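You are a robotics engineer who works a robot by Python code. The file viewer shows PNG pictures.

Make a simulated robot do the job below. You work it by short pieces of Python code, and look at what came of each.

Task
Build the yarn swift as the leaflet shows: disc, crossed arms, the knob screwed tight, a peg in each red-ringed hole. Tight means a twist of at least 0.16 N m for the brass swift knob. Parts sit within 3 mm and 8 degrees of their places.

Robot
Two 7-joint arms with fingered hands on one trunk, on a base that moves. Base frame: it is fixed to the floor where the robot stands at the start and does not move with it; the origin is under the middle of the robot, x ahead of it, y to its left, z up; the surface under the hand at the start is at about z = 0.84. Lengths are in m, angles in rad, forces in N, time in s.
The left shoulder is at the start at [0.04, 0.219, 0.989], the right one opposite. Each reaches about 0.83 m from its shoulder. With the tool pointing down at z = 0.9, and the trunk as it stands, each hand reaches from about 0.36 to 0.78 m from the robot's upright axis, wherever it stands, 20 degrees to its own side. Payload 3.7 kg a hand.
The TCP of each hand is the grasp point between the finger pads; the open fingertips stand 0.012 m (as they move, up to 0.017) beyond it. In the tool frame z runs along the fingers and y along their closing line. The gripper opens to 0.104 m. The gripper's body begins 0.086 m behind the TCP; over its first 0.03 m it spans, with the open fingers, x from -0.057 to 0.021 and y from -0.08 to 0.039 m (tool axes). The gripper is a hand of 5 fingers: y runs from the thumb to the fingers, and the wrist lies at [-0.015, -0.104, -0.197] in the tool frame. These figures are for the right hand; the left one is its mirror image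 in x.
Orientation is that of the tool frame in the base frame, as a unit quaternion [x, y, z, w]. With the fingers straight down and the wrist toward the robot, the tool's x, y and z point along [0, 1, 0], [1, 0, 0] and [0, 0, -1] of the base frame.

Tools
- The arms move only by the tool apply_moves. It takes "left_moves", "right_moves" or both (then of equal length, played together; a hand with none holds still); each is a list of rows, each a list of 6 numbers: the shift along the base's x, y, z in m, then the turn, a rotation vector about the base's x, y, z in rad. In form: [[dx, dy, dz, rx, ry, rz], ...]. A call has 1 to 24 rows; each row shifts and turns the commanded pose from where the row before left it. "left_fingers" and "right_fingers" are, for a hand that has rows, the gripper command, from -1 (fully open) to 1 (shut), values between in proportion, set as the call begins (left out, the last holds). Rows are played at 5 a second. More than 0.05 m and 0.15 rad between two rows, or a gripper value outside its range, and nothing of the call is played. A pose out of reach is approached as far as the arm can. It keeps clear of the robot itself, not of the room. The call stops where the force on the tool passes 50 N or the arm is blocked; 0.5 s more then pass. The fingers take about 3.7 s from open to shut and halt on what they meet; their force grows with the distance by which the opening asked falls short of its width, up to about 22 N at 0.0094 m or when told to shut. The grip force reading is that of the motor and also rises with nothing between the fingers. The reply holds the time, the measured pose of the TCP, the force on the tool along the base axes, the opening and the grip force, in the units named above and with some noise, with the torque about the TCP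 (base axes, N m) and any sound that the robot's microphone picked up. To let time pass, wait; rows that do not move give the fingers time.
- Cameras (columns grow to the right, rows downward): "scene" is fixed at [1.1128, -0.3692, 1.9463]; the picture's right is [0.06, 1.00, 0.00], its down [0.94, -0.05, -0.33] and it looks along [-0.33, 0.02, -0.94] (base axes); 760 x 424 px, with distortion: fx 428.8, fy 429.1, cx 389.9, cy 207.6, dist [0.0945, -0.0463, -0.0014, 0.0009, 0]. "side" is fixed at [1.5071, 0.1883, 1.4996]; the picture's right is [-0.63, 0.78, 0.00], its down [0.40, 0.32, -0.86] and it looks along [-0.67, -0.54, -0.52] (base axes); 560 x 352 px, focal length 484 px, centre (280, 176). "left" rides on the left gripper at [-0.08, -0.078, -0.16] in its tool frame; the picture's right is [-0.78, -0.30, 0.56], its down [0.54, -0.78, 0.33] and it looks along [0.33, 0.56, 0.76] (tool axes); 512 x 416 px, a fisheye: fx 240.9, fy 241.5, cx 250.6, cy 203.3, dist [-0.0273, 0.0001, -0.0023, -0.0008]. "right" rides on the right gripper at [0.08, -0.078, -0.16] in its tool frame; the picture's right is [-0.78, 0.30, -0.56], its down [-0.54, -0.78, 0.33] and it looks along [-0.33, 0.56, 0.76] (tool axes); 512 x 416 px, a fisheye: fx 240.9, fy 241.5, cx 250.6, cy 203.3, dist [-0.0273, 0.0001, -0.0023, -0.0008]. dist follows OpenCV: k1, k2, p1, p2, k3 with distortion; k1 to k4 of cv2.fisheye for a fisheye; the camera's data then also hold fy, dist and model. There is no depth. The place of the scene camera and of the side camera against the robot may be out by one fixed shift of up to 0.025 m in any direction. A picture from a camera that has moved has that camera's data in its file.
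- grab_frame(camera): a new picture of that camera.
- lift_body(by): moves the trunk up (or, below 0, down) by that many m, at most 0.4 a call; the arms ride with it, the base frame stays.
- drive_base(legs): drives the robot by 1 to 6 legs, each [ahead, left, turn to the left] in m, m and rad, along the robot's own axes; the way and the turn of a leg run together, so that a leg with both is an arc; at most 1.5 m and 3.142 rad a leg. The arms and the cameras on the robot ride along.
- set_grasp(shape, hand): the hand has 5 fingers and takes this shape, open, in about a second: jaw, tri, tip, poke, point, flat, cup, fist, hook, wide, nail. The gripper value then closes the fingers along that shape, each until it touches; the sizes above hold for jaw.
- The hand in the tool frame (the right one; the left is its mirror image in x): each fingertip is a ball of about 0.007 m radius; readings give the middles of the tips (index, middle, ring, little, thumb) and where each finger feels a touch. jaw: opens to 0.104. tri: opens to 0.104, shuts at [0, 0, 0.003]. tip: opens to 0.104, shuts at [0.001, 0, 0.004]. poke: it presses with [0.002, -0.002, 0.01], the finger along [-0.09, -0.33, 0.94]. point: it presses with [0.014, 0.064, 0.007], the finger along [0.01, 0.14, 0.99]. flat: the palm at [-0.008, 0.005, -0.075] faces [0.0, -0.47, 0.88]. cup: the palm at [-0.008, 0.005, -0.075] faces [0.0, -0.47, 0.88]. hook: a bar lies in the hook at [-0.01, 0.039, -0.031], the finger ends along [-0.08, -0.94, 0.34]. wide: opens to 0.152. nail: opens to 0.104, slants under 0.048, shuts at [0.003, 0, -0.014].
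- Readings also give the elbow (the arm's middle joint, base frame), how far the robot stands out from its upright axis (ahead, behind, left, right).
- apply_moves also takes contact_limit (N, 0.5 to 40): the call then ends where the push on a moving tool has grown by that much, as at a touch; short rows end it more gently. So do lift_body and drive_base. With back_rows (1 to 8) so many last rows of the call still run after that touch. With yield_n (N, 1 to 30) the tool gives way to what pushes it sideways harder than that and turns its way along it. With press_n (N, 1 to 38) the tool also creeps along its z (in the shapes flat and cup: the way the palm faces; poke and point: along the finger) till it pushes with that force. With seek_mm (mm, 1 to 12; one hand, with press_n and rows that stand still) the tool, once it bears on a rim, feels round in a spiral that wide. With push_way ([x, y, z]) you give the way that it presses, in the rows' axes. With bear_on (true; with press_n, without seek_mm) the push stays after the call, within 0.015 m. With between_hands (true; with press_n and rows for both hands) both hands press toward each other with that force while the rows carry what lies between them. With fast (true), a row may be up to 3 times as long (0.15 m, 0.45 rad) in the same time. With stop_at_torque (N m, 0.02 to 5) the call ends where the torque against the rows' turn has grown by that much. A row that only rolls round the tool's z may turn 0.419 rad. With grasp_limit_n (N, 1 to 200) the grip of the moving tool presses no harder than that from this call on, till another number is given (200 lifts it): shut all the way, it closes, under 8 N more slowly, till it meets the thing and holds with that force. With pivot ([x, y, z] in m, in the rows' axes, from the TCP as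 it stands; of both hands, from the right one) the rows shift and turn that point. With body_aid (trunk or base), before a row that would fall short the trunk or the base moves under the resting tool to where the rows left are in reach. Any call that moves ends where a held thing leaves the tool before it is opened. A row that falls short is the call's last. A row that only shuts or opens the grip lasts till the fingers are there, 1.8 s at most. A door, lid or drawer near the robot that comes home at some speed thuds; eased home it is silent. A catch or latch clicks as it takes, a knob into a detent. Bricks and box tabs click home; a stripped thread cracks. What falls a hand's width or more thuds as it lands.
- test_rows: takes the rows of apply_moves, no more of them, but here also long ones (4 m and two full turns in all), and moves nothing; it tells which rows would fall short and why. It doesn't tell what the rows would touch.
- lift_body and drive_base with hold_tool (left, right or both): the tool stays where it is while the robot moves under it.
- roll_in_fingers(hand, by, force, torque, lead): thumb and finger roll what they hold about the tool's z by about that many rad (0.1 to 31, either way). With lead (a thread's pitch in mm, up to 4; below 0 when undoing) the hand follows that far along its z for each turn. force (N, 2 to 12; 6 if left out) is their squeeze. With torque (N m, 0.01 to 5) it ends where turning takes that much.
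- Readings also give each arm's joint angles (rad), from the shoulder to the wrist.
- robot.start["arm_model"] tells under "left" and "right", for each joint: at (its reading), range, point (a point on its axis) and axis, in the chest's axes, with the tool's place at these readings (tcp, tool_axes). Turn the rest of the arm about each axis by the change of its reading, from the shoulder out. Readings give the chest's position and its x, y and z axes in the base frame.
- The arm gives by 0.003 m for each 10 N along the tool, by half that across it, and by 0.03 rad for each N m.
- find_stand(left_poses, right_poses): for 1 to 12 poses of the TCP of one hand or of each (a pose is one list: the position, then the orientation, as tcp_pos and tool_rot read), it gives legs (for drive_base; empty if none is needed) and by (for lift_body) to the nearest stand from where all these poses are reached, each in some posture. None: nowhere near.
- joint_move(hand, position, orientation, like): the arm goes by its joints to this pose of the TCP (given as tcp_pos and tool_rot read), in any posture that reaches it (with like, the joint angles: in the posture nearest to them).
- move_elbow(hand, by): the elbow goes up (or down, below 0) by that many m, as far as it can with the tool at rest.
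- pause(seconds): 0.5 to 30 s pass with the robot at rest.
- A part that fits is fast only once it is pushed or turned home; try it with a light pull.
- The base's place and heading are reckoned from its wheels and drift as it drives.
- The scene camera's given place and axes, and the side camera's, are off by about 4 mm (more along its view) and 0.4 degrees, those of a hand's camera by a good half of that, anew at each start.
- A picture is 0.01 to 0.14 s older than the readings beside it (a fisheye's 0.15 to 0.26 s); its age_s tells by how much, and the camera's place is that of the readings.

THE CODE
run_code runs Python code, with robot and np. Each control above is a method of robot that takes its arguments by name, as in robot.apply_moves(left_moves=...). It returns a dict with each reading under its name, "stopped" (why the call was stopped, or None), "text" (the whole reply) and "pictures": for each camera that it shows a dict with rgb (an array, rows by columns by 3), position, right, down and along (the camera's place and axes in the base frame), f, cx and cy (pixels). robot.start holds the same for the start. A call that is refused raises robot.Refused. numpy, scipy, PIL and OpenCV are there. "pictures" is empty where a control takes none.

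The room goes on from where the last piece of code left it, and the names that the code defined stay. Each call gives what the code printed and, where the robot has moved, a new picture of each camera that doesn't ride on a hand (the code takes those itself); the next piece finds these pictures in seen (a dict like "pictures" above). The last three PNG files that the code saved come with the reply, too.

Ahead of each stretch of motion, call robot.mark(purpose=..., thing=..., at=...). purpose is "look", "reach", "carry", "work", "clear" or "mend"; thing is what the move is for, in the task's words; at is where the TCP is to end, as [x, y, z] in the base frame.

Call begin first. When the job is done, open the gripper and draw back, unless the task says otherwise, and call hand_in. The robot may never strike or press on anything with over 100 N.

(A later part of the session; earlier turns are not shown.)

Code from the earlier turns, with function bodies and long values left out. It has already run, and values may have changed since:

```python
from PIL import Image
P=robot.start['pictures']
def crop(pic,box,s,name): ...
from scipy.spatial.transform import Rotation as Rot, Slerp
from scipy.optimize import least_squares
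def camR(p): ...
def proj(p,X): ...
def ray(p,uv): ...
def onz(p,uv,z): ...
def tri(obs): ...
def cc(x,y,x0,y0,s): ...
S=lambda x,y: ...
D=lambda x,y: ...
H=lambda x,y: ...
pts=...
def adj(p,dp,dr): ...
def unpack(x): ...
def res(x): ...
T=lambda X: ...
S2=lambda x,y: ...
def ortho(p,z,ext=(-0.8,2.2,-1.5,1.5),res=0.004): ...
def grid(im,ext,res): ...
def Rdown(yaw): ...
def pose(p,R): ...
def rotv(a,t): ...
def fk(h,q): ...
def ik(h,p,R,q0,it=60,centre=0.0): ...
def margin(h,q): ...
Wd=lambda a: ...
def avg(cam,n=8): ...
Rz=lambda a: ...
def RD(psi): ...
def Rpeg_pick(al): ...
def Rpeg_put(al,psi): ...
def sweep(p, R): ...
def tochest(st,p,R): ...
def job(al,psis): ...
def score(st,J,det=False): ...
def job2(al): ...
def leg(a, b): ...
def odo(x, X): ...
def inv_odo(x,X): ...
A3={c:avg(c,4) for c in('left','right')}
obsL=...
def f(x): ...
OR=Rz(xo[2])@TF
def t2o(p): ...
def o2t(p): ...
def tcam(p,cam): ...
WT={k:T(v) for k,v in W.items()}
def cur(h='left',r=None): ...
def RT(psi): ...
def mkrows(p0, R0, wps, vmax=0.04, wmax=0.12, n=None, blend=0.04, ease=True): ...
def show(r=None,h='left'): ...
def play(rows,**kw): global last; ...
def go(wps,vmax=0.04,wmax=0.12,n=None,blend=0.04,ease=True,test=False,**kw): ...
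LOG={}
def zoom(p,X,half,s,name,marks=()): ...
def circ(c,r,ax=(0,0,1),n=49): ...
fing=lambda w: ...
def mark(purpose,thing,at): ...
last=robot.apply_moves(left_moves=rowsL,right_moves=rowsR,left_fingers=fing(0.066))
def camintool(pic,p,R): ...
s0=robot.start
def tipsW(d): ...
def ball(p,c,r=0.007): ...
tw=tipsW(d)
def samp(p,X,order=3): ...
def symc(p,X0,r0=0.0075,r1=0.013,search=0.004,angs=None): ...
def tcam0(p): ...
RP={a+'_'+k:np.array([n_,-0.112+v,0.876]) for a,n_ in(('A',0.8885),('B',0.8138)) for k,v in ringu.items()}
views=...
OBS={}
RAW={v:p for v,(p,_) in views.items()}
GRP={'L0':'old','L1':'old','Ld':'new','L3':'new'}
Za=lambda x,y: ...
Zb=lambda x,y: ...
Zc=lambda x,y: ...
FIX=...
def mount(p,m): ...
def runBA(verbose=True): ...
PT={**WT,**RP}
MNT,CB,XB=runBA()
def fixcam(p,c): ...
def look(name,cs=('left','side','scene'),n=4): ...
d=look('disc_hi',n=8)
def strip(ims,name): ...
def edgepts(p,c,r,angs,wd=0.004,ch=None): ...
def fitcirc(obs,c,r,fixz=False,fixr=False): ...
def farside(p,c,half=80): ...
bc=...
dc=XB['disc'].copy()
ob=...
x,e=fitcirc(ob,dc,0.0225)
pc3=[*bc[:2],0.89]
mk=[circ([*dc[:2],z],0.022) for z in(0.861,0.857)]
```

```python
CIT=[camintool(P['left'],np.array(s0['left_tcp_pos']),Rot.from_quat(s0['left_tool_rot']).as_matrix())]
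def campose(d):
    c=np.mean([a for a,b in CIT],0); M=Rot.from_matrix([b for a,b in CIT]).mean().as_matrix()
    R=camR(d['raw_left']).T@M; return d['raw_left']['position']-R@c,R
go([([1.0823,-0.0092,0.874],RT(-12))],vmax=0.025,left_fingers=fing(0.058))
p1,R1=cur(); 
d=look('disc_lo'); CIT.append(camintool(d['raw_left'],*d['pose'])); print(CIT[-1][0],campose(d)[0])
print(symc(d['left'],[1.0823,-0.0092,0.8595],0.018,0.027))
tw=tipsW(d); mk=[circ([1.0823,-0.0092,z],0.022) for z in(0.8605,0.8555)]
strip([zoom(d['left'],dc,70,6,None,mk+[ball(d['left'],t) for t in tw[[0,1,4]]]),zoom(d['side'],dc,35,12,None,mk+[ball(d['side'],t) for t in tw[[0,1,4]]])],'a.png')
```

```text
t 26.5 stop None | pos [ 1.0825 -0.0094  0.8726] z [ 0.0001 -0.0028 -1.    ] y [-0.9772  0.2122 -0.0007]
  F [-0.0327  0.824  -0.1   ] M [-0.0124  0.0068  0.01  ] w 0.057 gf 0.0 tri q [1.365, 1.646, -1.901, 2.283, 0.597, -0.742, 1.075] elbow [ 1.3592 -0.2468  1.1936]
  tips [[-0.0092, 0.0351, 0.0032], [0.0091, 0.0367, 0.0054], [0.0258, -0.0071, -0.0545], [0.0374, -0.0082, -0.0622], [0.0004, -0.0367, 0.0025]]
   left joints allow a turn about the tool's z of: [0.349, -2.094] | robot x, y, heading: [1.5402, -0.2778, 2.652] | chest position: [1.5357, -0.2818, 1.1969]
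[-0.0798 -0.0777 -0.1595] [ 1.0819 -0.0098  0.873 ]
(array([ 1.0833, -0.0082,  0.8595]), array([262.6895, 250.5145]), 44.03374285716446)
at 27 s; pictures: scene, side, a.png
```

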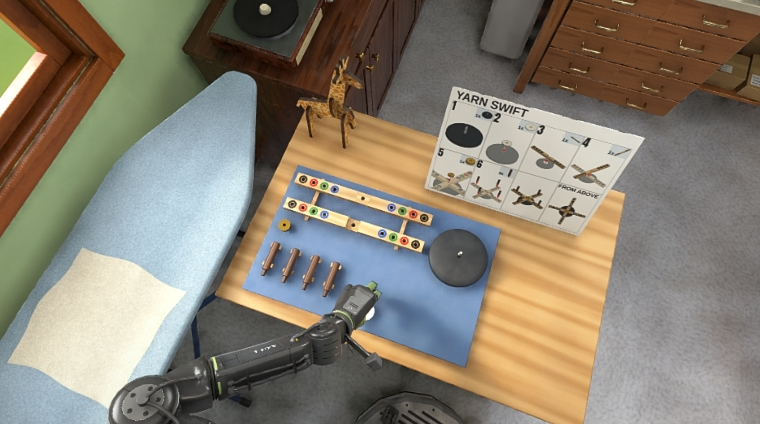

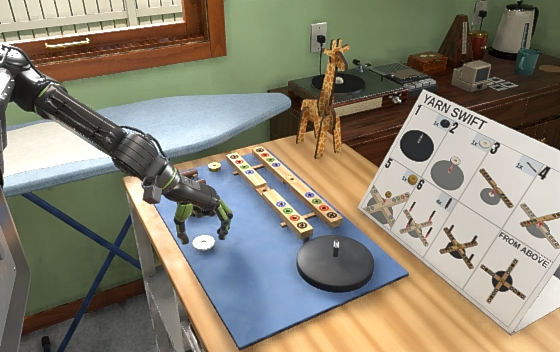

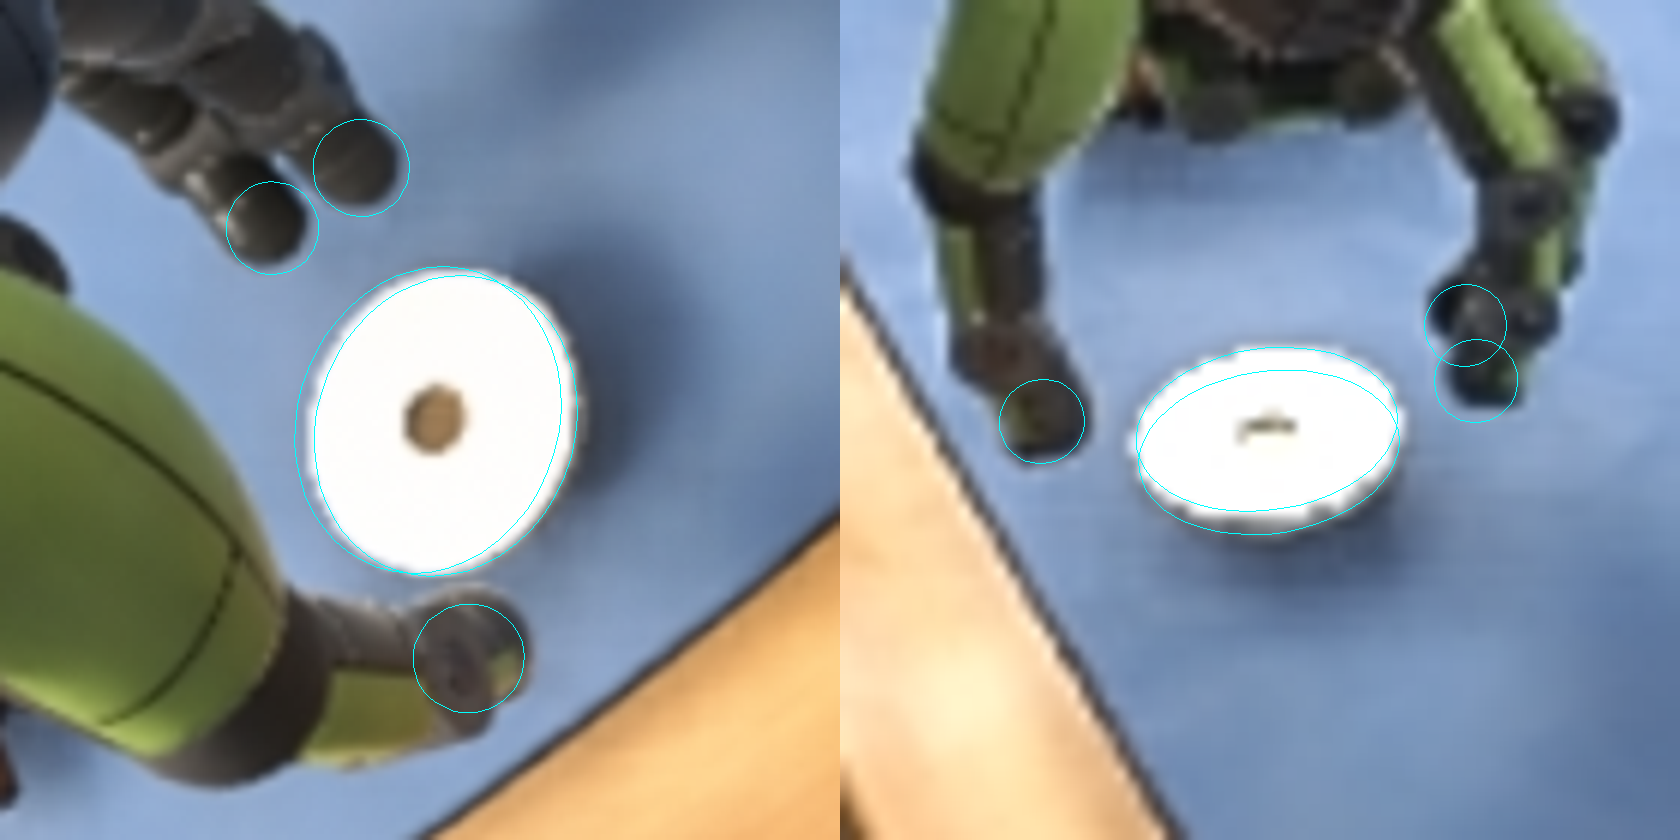

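```python
def addview(name,d,ks,extra={}):
    RAW[name]=d['raw_left']; GRP[name]='new'
    for k in ks:
        c,uv,e=symc(d['left'],XB[k],0.008,0.0135); OBS[name,k]=uv; print(k,np.round((c-XB[k])[:2]*1000,1),round(e,1),end=' ; ')
    for k,uv in extra.items(): OBS[name,k]=uv
    print()
zoom(d['left'],(256,208),(256,208),2.5,'a.png',list(XB.values()))
for nm in('disc_hi','disc_lo'):
    p=LOG[nm]['left']; c0=np.array([1.0823,-0.0092,0.8605])
    print(fitcirc([(p,edgepts(p,c0,0.022,np.arange(0,360,10),0.003))],c0,0.022,fixz=True), fitcirc([(p,edgepts(p,c0,0.022,farside(p,c0,100),0.003))],c0,0.022,fixz=True))
strip([zoom(d['left'],dc,35,20,None)],'b.png')
```

```text
a.png origin 0 0 scale 2.5
(array([ 1.0828, -0.0089,  0.8605,  0.0224]), 0.22) (array([ 1.0828, -0.009 ,  0.8605,  0.0224]), 0.24)
(array([ 1.084 , -0.0075,  0.8598,  0.0218]), 0.19) (array([ 1.0838, -0.0077,  0.8605,  0.0217]), 0.09)
at 27 s; pictures: a.png, b.png
```

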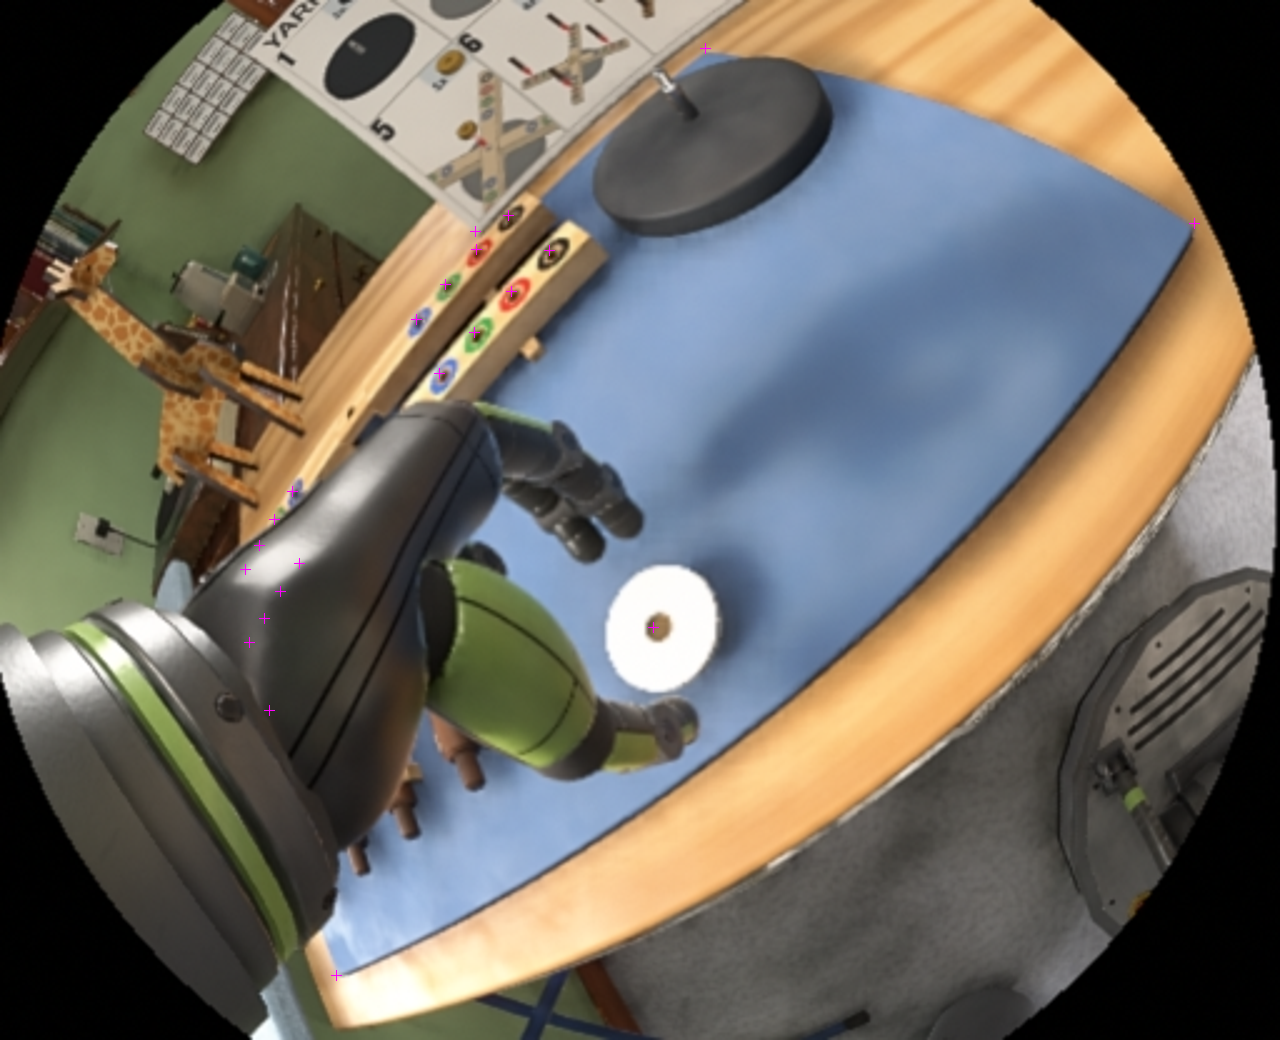

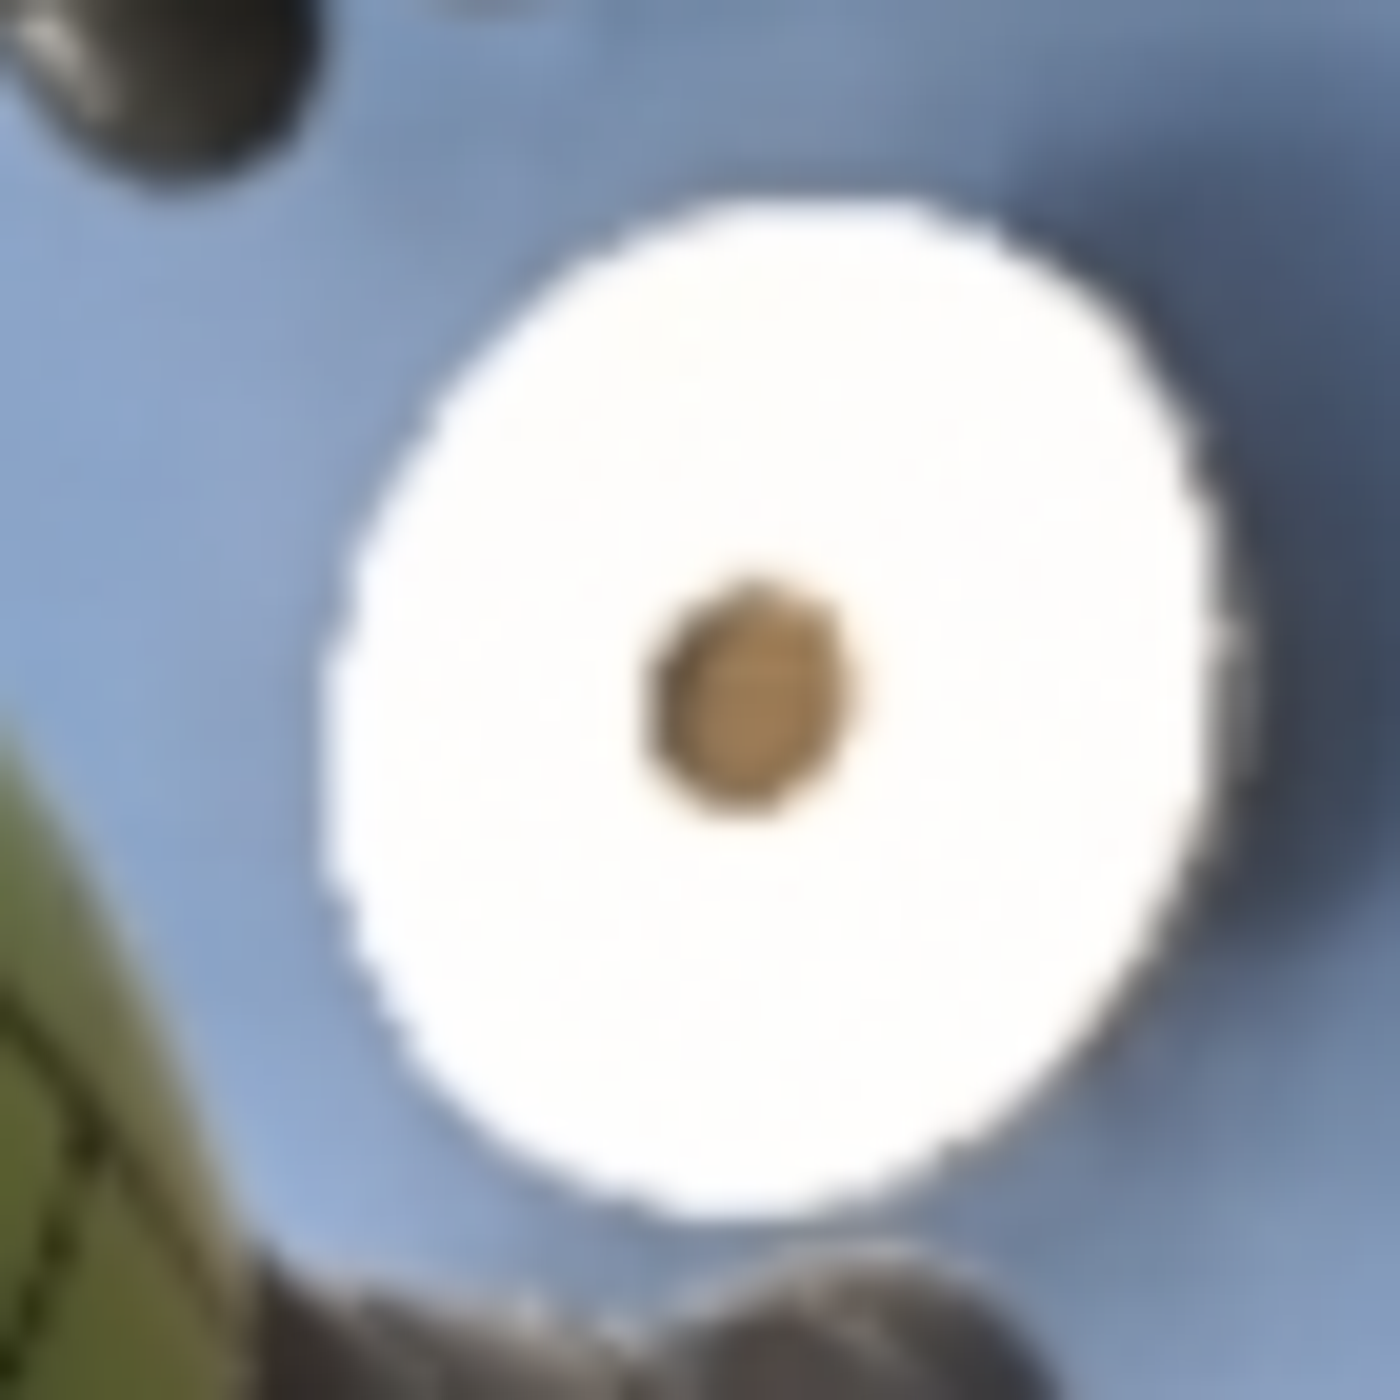

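```python
SIGV=np.array([0.0006]*3+[0.0007]*3)
def runBA(verbose=True):
    ks=sorted({k for _,k in OBS}); vs=list(GRP)
    Xi=np.array([XB[k] if k in XB else PT[k] for k in ks]); nv=len(vs)
    def cams_(x):
        C={'scene':adj(RAW['scene'],x[6:9],x[9:12]),'side':adj(RAW['side'],x[12:15],x[15:18])}
        for i,v in enumerate(vs):
            q=mount(RAW[v],x[:6]); e=x[21+6*i:27+6*i]; q=adj(q,e[:3],e[3:])
            if GRP[v]=='old':
                c=np.array([0.9,0,0]); q=adj(q,Rz(x[20])@(q['position']-c)+c-q['position']+[x[18],x[19],0],[0,0,x[20]])
            C[v]=q
        return C
    byv={v:[k for k in ks if (v,k) in OBS] for v in RAW}
    def f(x):
        C=cams_(x); X=dict(zip(ks,Xi+x[21+6*nv:].reshape(-1,3)))
        r=[x[:3]/0.0016,x[3:6]/0.003,x[6:9]/0.006,x[9:12]/0.006,x[12:15]/0.006,x[15:18]/0.006,x[18:21]/0.05,(x[21:21+6*nv].reshape(-1,6)/SIGV).ravel()]
        for v,kk in byv.items():
            if kk: r.append(((proj(C[v],[X[k] for k in kk])-[OBS[v,k] for k in kk])/np.array([0.12 if k[1]=='_' else 0.5 for k in kk])[:,None]).ravel())
        for v,Xf,uv,sg in FIX: r.append((proj(mount(RAW[v],x[:6]) if v in GRP else C[v],Xf)[0]-uv)/sg)
        zs=np.array([X[k][2] for k in RP]); r.append((zs-zs.mean())/0.0003)
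        return np.concatenate(r)
    s=least_squares(f,np.zeros(21+6*nv+Xi.size),loss='soft_l1',x_scale=0.001,max_nfev=40)
    C=cams_(s.x); X=dict(zip(ks,Xi+s.x[21+6*nv:].reshape(-1,3)))
    if verbose:
        cov=np.linalg.inv(s.jac.T@s.jac)
        print('rms',np.sqrt((s.fun**2).mean()),'mount',s.x[:6]*1000,'+-',np.sqrt(np.diag(cov))[:6]*1000); print(s.x[6:21]*1000); print(vs); print(np.round(s.x[21:21+6*nv].reshape(-1,6)*1000,2))
    return s.x[:6],C,X
addview('Ld2',d,['A_k1','A_r1','A_g1','A_b1','B_k1','B_r1','B_g1','B_b1'],{'disc':proj(d['left'],[1.0838,-0.0077,0.8605])[0],'mat2':H(1195,228),'mat3':H(338,978),'mat1':H(707,51)})
M2,CB2,XB2=runBA()
for k in('A_k1','A_k2','B_k1','disc','mat2'): print(k,XB2[k])
```

```text
A_k1 [ 5.6 -0.2] 17.6 ; A_r1 [5.7 0.3] 10.4 ; A_g1 [5.8 1.1] 13.8 ; A_b1 [5.8 1.6] 12.9 ; B_k1 [-4.  -1.2] 34.1 ; B_r1 [-4.9  7.8] 36.5 ; B_g1 [7.3 1.2] 11.3 ; B_b1 [7.3 1.6] 10.2 ; 
rms 2.9149324021040695 mount [ 2.0702 -1.0954  0.1734 -1.937  -0.2412  1.9128] +- [0.6936 0.6237 1.1798 1.3322 1.414  1.771 ]
[-1.1946  1.7986 -1.0571 -1.6462 -0.4996  1.4763 -0.3027 -0.3359 -1.6615  1.4187  0.9465  0.8285 -0.9646  2.0759 -2.8647]
['L0', 'L1', 'Ld', 'L3', 'Ld2']
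[[ 0.18  0.09  0.11  0.14 -0.25 -0.11]
 [-0.18 -0.09 -0.21 -0.2   0.26  0.11]
 [ 0.05 -0.02 -1.3   0.04 -0.31 -0.17]
 [ 0.17  0.09  0.18 -0.06 -0.03  0.17]
 [-0.3  -0.12  1.29 -0.2   0.38  0.07]]
A_k1 [0.8878 0.0572 0.8727]
A_k2 [ 0.8876 -0.2828  0.8726]
B_k1 [0.8127 0.0572 0.8728]
disc [ 1.0823 -0.0093  0.8591]
mat2 [1.1264 0.2565 0.8464]
at 27 s; pictures: none, as the robot has not moved
```

```python
for k in('B_k1','B_r1'): OBS.pop(('Ld2',k))
def rel(dp,n=2,dr=(0,0,0),**kw):
    w=np.ones(n)
    if n>=3: w[0]=0.6; w[-1]=0.5
    w/=w.sum(); rows=[[float(v) for v in np.r_[OR@np.array(dp,float),OR@np.array(dr,float)]*a] for a in w]
    rows+=[[0.]*6]*kw.pop('still',0)
    return play(rows,**kw)
Z6=[0.]*6
rel([0,0.0003,-0.0128],3)
play([Z6],left_fingers=1.0,grasp_limit_n=8)
d=look('disc_grip'); CIT.append(camintool(d['raw_left'],*d['pose'])); print(CIT[-1][0],campose(d)[0])
tw=tipsW(d)
strip([zoom(d['left'],dc,70,6,None,mk+[ball(d['left'],t) for t in tw[[0,1,4]]]),zoom(d['side'],dc,35,12,None,mk+[ball(d['side'],t) for t in tw[[0,1,4]]])],'a.png')
```

```text
t 27.8 stop None | pos [ 1.0816 -0.0089  0.86  ] z [-0.0015  0.0014 -1.    ] y [-0.9784  0.2069  0.0017]
  F [ 0.0562 -0.192  -0.8   ] M [ 0.0112 -0.0384 -0.01  ] w 0.057 gf 0.0 tri q [1.34, 1.621, -1.925, 2.26, 0.531, -0.717, 1.136] elbow [ 1.3511 -0.2422  1.1889]
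  tips [[-0.0092, 0.0351, 0.0032], [0.0091, 0.0367, 0.0054], [0.0258, -0.0071, -0.0545], [0.0374, -0.0082, -0.0622], [0.0004, -0.0367, 0.0025]]
   left joints allow a turn about the tool's z of: [0.349, -2.094] | robot x, y, heading: [1.5402, -0.2778, 2.652] | chest position: [1.5356, -0.2818, 1.1969]
t 29.5 stop None | pos [ 1.0816 -0.009   0.8601] z [-0.0015  0.0014 -1.    ] y [-0.9784  0.2069  0.0017]
  F [-0.2481  0.1358  0.7   ] M [0.008 0.044 0.   ] w 0.038 gf 6.1 tri q [1.34, 1.623, -1.925, 2.26, 0.532, -0.717, 1.134] elbow [ 1.3511 -0.2422  1.1889]
  tips [[-0.0087, 0.0249, 0.0036], [0.0091, 0.0246, 0.0034], [0.0244, -0.0069, -0.0599], [0.036, -0.008, -0.066], [0.0002, -0.0284, 0.0025]]
   left_mean force: [0.15, -0.08, -0.07] | left_touch: [[-0.0074, 0.0205, 0.0038], [0.007, 0.019, 0.0045], -, -, [0.0001, -0.022, 0.0024]] | left joints allow a turn about the tool's z of: [0.349, -2.094] | robot x, y, heading: [1.5402, -0.2778, 2.652] | chest position: [1.5356, -0.2818, 1.1969]
[-0.081  -0.0786 -0.1611] [ 1.0819 -0.0084  0.8614]
at 29 s; pictures: scene, side, a.png
```

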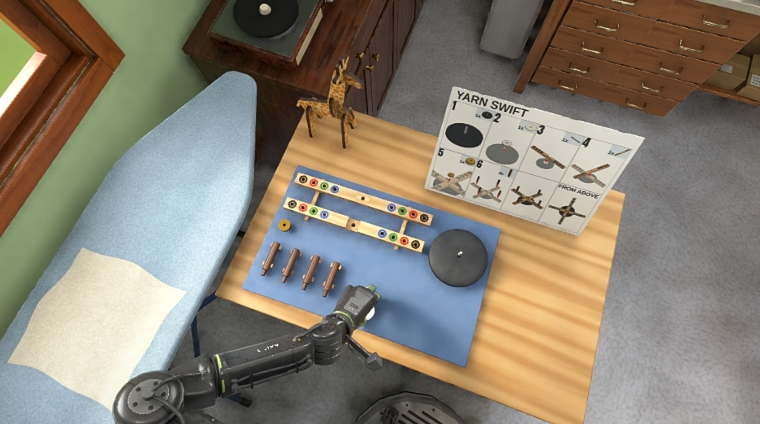

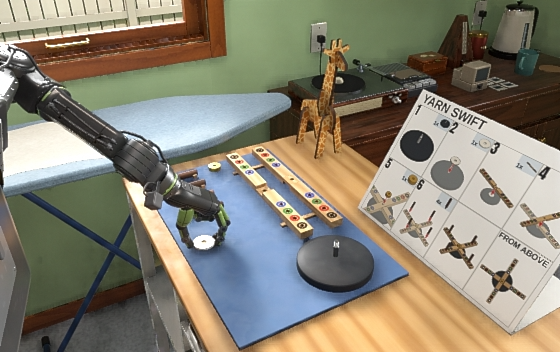

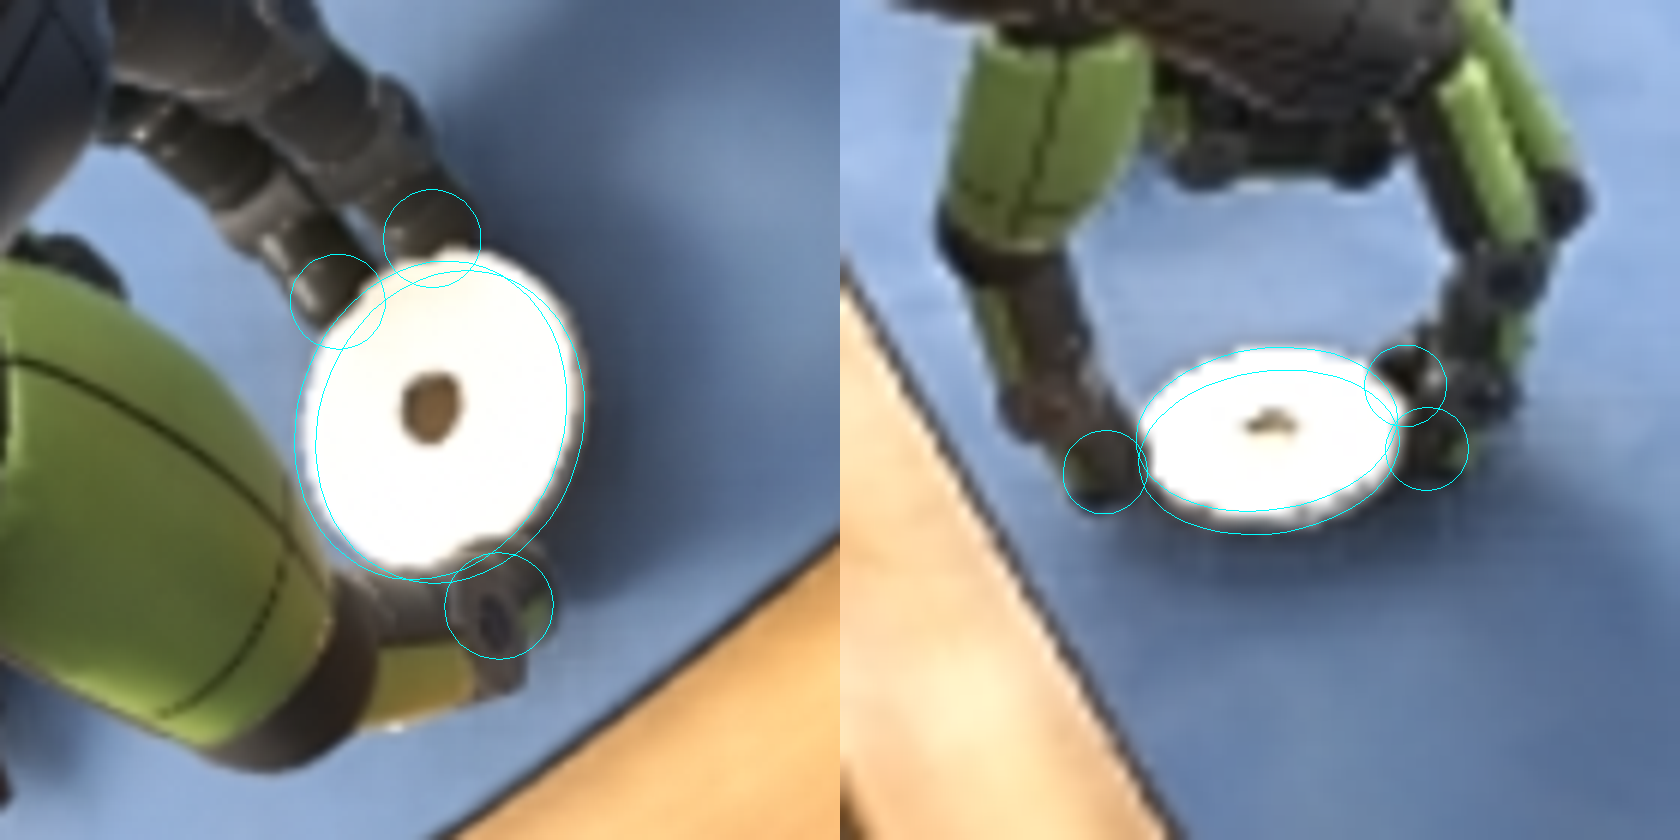

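```python
post=np.array([0.8815,0.1688,0.909])
mark('carry','disc',[*post[:2],0.886])
go([([1.08,-0.007,0.95],RT(-14)),([*post[:2],0.965],RT(-45)),([*post[:2],0.955],RT(-45))],vmax=0.035,blend=0.025)
d=look('disc_over',n=6); CIT.append(camintool(d['raw_left'],*d['pose'])); print(CIT[-1][0])
pm=lambda:[circ([*post[:2],z],r_) for z,r_ in((post[2]-0.037,0.005),(post[2]-0.016,0.005),(post[2],0.004))]
zoom(d['left'],(256,208),(256,208),2.5,'a.png',list(XB2.values())+pm())
strip([zoom(d['left'],post,50,7,None,pm()),zoom(d['side'],post+[0,0,0.01],35,10,None,pm()),zoom(d['scene'],post,35,10,None,pm())],'b.png')
```

```text
t 33.1 stop None | pos [0.8828 0.1688 0.9551] z [-0.0007 -0.0027 -1.    ] y [-0.7091  0.7051 -0.0014]
  F [-0.1241  0.0679 -0.3   ] M [0.026 0.018 0.   ] w 0.0355 gf 7.7 tri q [1.559, 0.881, -1.702, 1.504, 1.531, -0.785, 0.068] elbow [ 1.1573 -0.1182  1.1945]
  tips [[-0.0087, 0.0249, 0.0036], [0.0084, 0.0234, 0.004], [0.0253, -0.0038, -0.0656], [0.0372, -0.0047, -0.0714], [0.0002, -0.0284, 0.0025]]
   left_touch: [[-0.0077, 0.0198, 0.0041], [0.0072, 0.019, 0.004], -, -, [-0.001, -0.022, 0.0027]] | left joints allow a turn about the tool's z of: [1.396, -2.793] | robot x, y, heading: [1.5402, -0.2778, 2.652] | chest position: [1.5351, -0.2807, 1.1982]
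[-0.0802 -0.0784 -0.1592]
a.png origin 0 0 scale 2.5
at 33 s; pictures: scene, side, a.png
```

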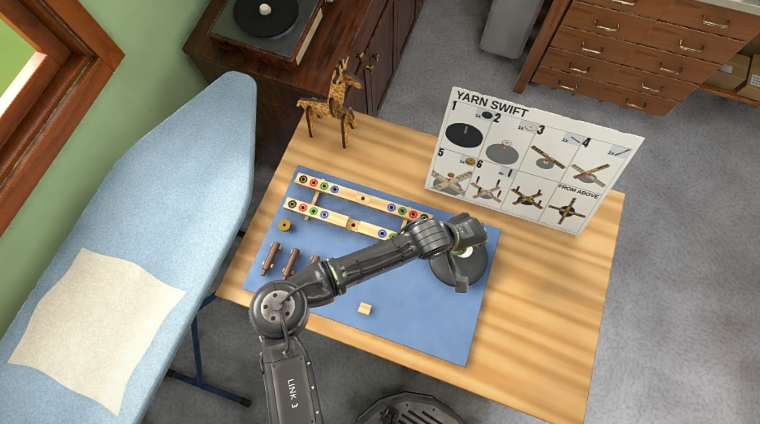

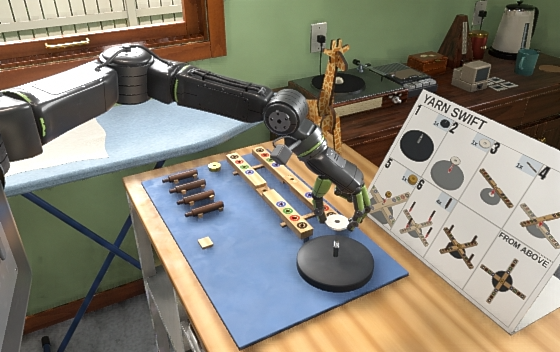

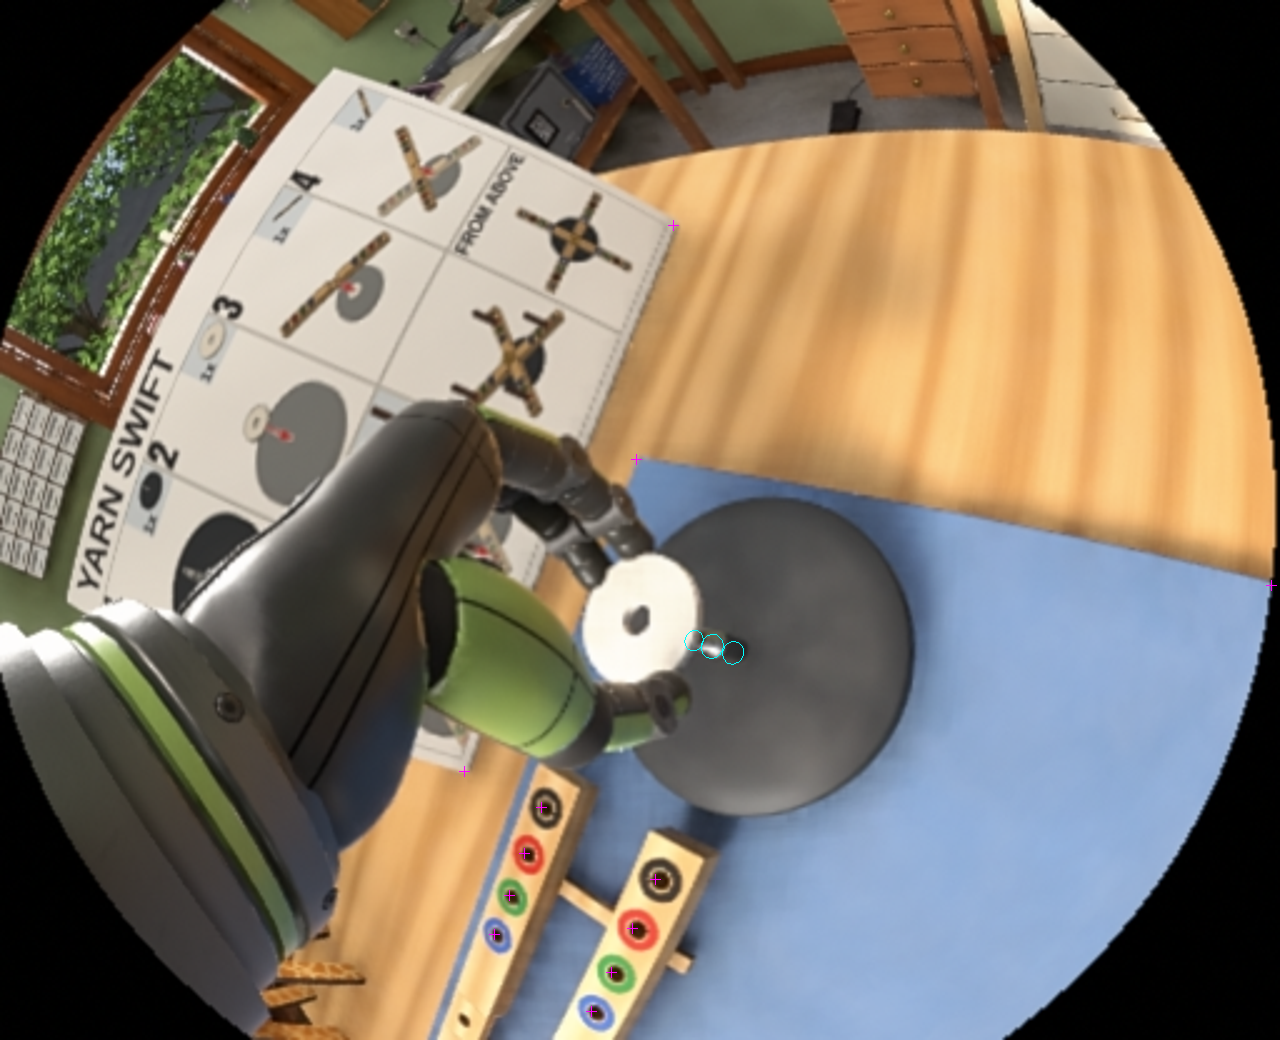

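```python
XB=XB2
addview('Lp1',d,['A_k1','A_r1','A_g1','A_b1','B_k1','B_r1','B_g1','B_b1'],{'mat1':H(638,458),'leafBL':H(467,771),'leafBR':H(679,225)})
SIGV=np.array([0.0009]*3+[0.0006]*3)
MNT,CB,XB=runBA()
for k in('A_k1','A_k2','B_k1','disc','mat2'): print(k,XB[k])
def refix(d):
    for c in('left','side','scene'):
        if 'raw_'+c in d: d[c]=fixcam(d['raw_'+c],c)
refix(d)
strip([zoom(CB['Lp1'],post,40,10,None,pm()),zoom(d['side'],post+[0,0,0.01],(20,30),13.33,None,pm()),zoom(d['scene'],post,(15,20),20,None,pm())],'b.png')
strip([zoom(CB['Lp1'],post,40,10,None),zoom(d['side'],post+[0,0,0.01],(20,30),13.33,None),zoom(CB['scene'],post,(15,20),20,None,pm())],'c.png')
```

```text
A_k1 [2.5 0.8] 12.8 ; A_r1 [2.6 0.9] 10.4 ; A_g1 [2.6 0.6] 11.6 ; A_b1 [2.6 0.5] 11.4 ; B_k1 [2.4 0.9] 9.9 ; B_r1 [2.5 0.7] 9.5 ; B_g1 [2.3 0.6] 11.6 ; B_b1 [2.4 0.6] 8.2 ; 
rms 0.48055745960747903 mount [ 2.1553 -0.6652  0.2531 -0.5374 -0.3505  2.1914] +- [0.674  0.621  1.1233 1.4514 1.3192 1.8416]
[-0.6211  2.0287 -1.6457 -1.5997 -0.1485  0.8822  0.356  -0.7483 -1.5136  1.4403  0.9741  0.1025 -0.1674  2.9205 -2.1627]
['L0', 'L1', 'Ld', 'L3', 'Ld2', 'Lp1']
[[ 0.34  0.15  0.18  0.12 -0.14 -0.12]
 [-0.34 -0.15 -0.49 -0.14  0.17  0.12]
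 [ 0.08  0.31 -1.13  0.01 -0.21 -0.15]
 [ 1.08 -0.02  0.43 -0.11 -0.12  0.27]
 [-0.11  0.27  1.93  0.02  0.27 -0.05]
 [-2.27 -0.62 -0.22  0.01  0.1  -0.02]]
A_k1 [0.8883 0.0577 0.8734]
A_k2 [ 0.8879 -0.2819  0.8733]
B_k1 [0.8132 0.0577 0.8733]
disc [ 1.0826 -0.0088  0.8599]
mat2 [1.1268 0.2566 0.847 ]
at 33 s; pictures: b.png, c.png
```

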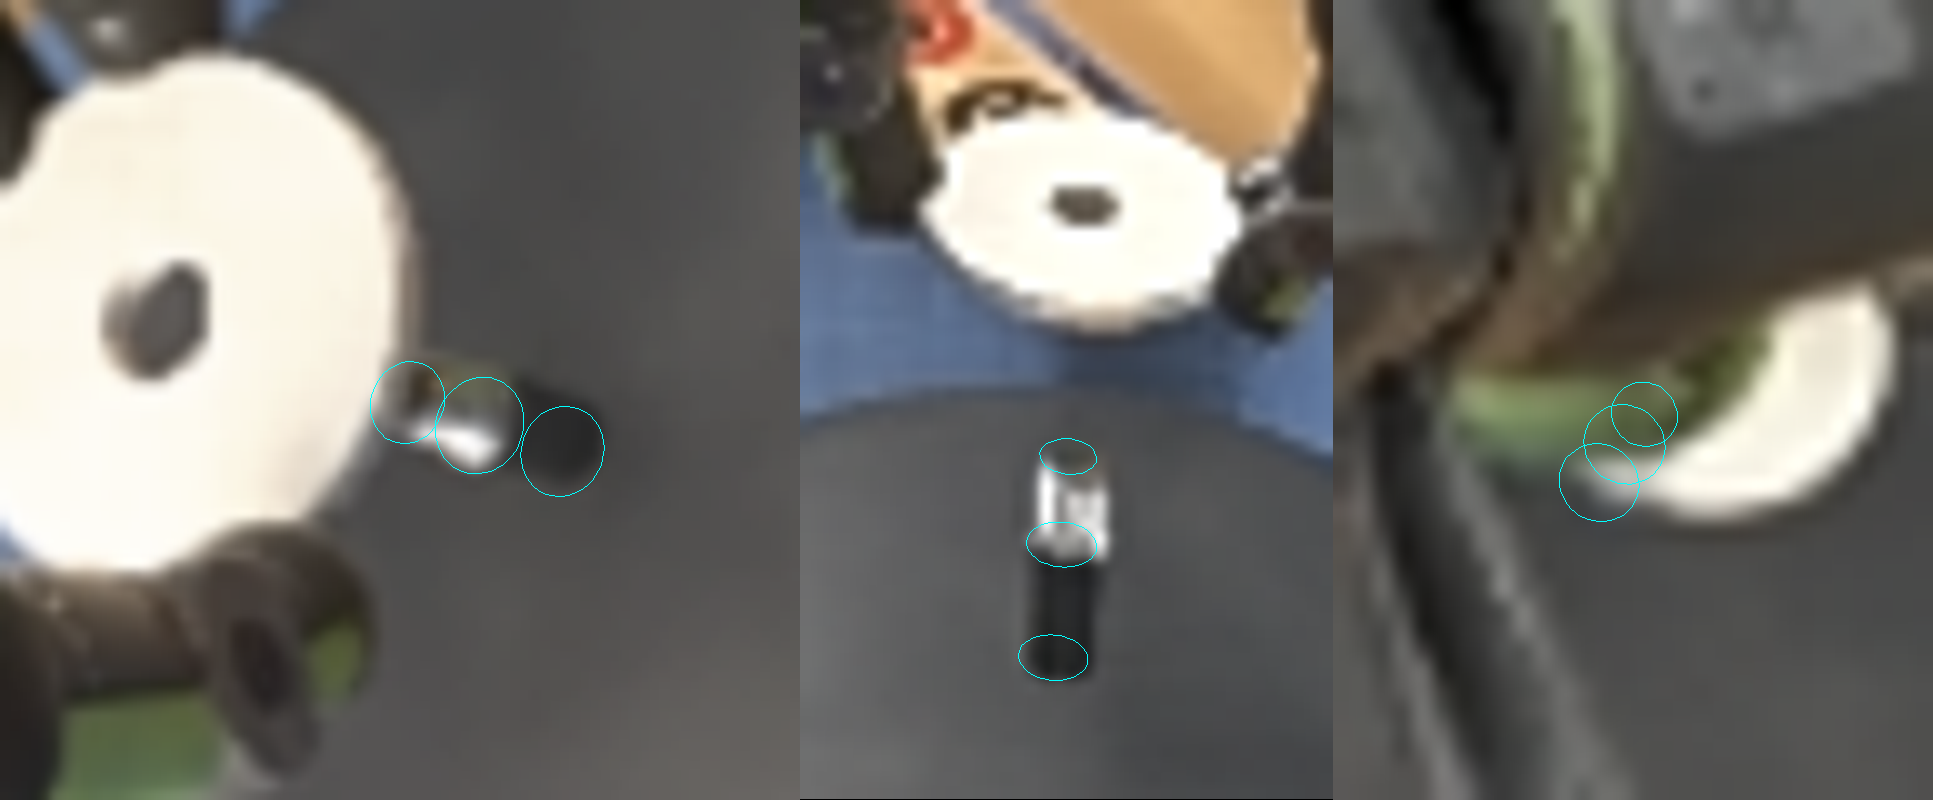

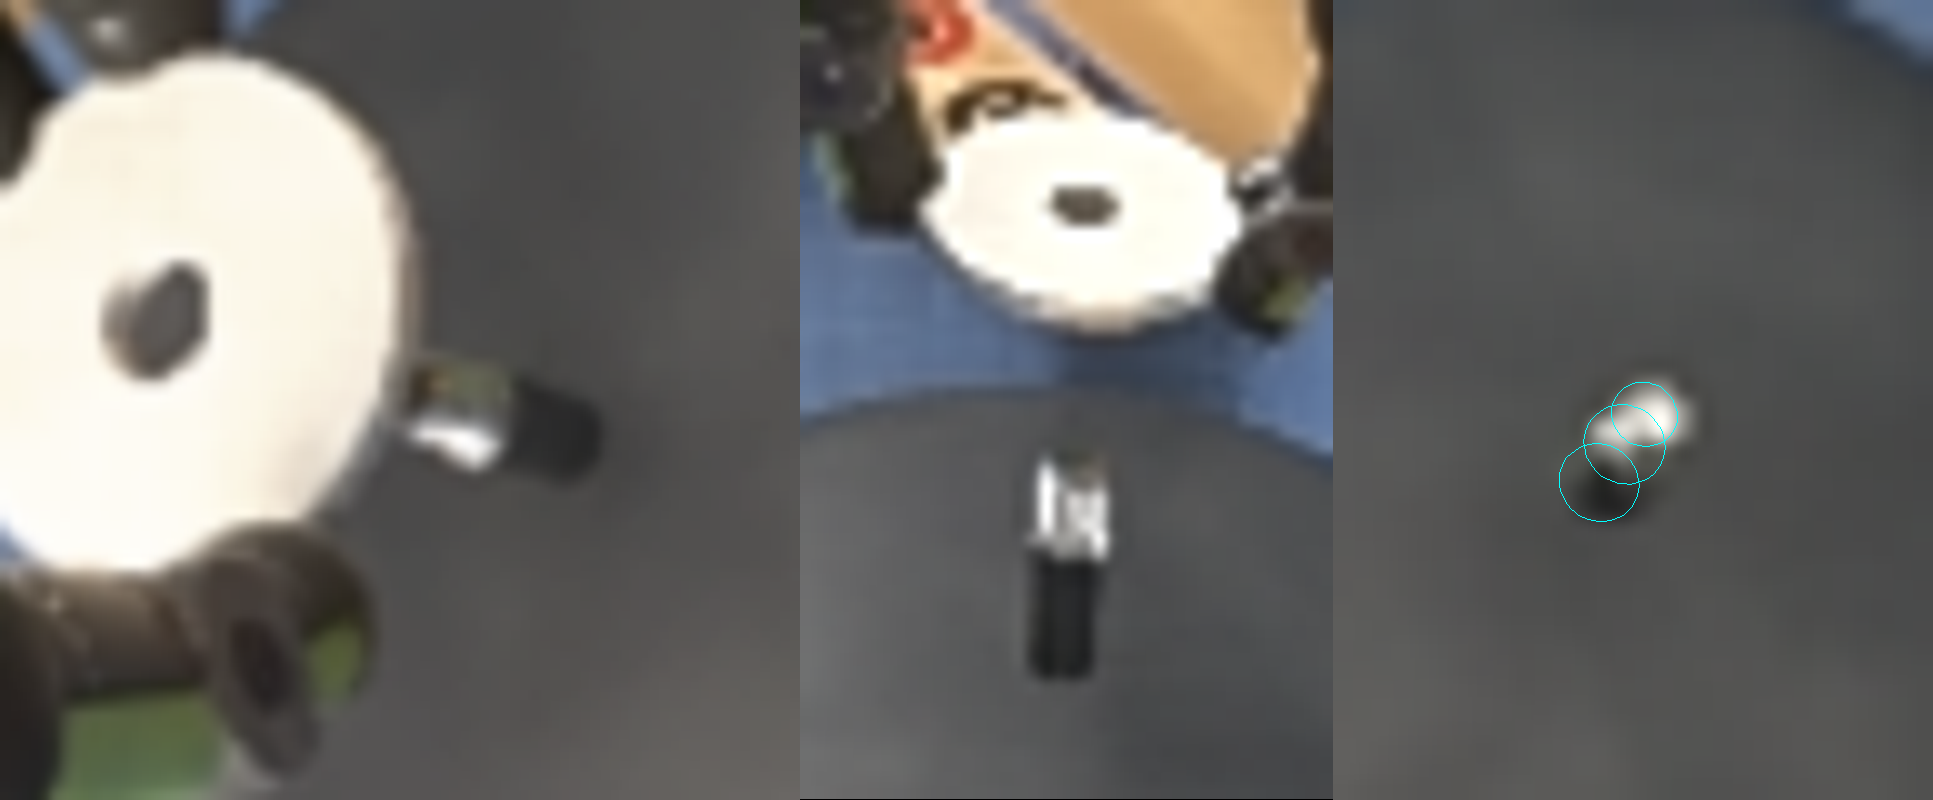

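```python
def zpx(p,X,half,s,x,y):
    c=np.round(proj(p,X)[0]).astype(int) if len(X)==3 else np.array(X); hx,hy=(half,half) if np.isscalar(half) else half
    return cc(x,y,c[0]-hx,c[1]-hy,s)
Lp=CB['Lp1']
a=lambda x,y:(Lp,zpx(Lp,post,40,10,x,y)); b=lambda x,y:(d['side'],zpx(d['side'],post+[0,0,0.01],(20,30),13.33,x-800,y)); c_=lambda x,y:(CB['scene'],zpx(CB['scene'],post,(15,20),20,x-1333,y))
print('post base',tri([a(558,440),b(1061,657),c_(1610,483)]))
print('post top',tri([a(408,392),b(1076,460),c_(1657,412)]))
hole,e=tri([a(155,320),b(1083,205)]); print('hole',hole,e)
ob=[(Lp,edgepts(Lp,hole,0.022,np.r_[np.arange(10,120,8)],0.003,ch=[1,1,1])),(d['scene'],edgepts(d['scene'],hole,0.022,np.arange(0,100,8),0.004)),(d['side'],edgepts(d['side'],hole,0.022,np.arange(180,215,8),0.004))]
print(fitcirc(ob,hole,0.022,fixr=True))
mk=[circ(hole,0.022),circ(hole-[0,0,0.005],0.022),circ(hole,0.0055),circ(hole-[0,0,0.005],0.0055)]
strip([zoom(Lp,hole,40,10,None,mk),zoom(d['side'],hole,(20,30),13.33,None,mk),zoom(d['scene'],hole,(15,20),20,None,mk)],'a.png')
for nm,p in(('Lp1',Lp),('scene',CB['scene'])):
    for z in(0.864,0.867):
        c0=np.array([0.8815,0.17,z]); print(nm,z,fitcirc([(p,edgepts(p,c0,0.075,np.arange(-80,120,6) if nm=='Lp1' else np.arange(-70,250,8),0.005))],c0,0.075,fixz=True))
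```

```text
post base (array([0.8811, 0.17  , 0.8728]), [array([ 0.2, -0.1]), array([-0., -0.]), array([ 0. , -0.1])])
post top (array([0.8809, 0.17  , 0.9089]), [array([-0.1, -0.2]), array([0., 0.]), array([-0.1,  0.1])])
hole [0.882  0.1688 0.9535] [array([0.3, 0.1]), array([ 0.1, -0.1])]
(array([0.8814, 0.169 , 0.9527, 0.022 ]), 0.38)
Lp1 0.864 (array([0.8837, 0.1703, 0.8643, 0.0738]), 0.62)
Lp1 0.867 (array([0.885 , 0.1703, 0.867 , 0.073 ]), 0.63)
scene 0.864 (array([0.8831, 0.1695, 0.8619, 0.0756]), 0.7)
scene 0.867 (array([0.8839, 0.1692, 0.8659, 0.0754]), 0.73)
at 33 s; pictures: a.png
```

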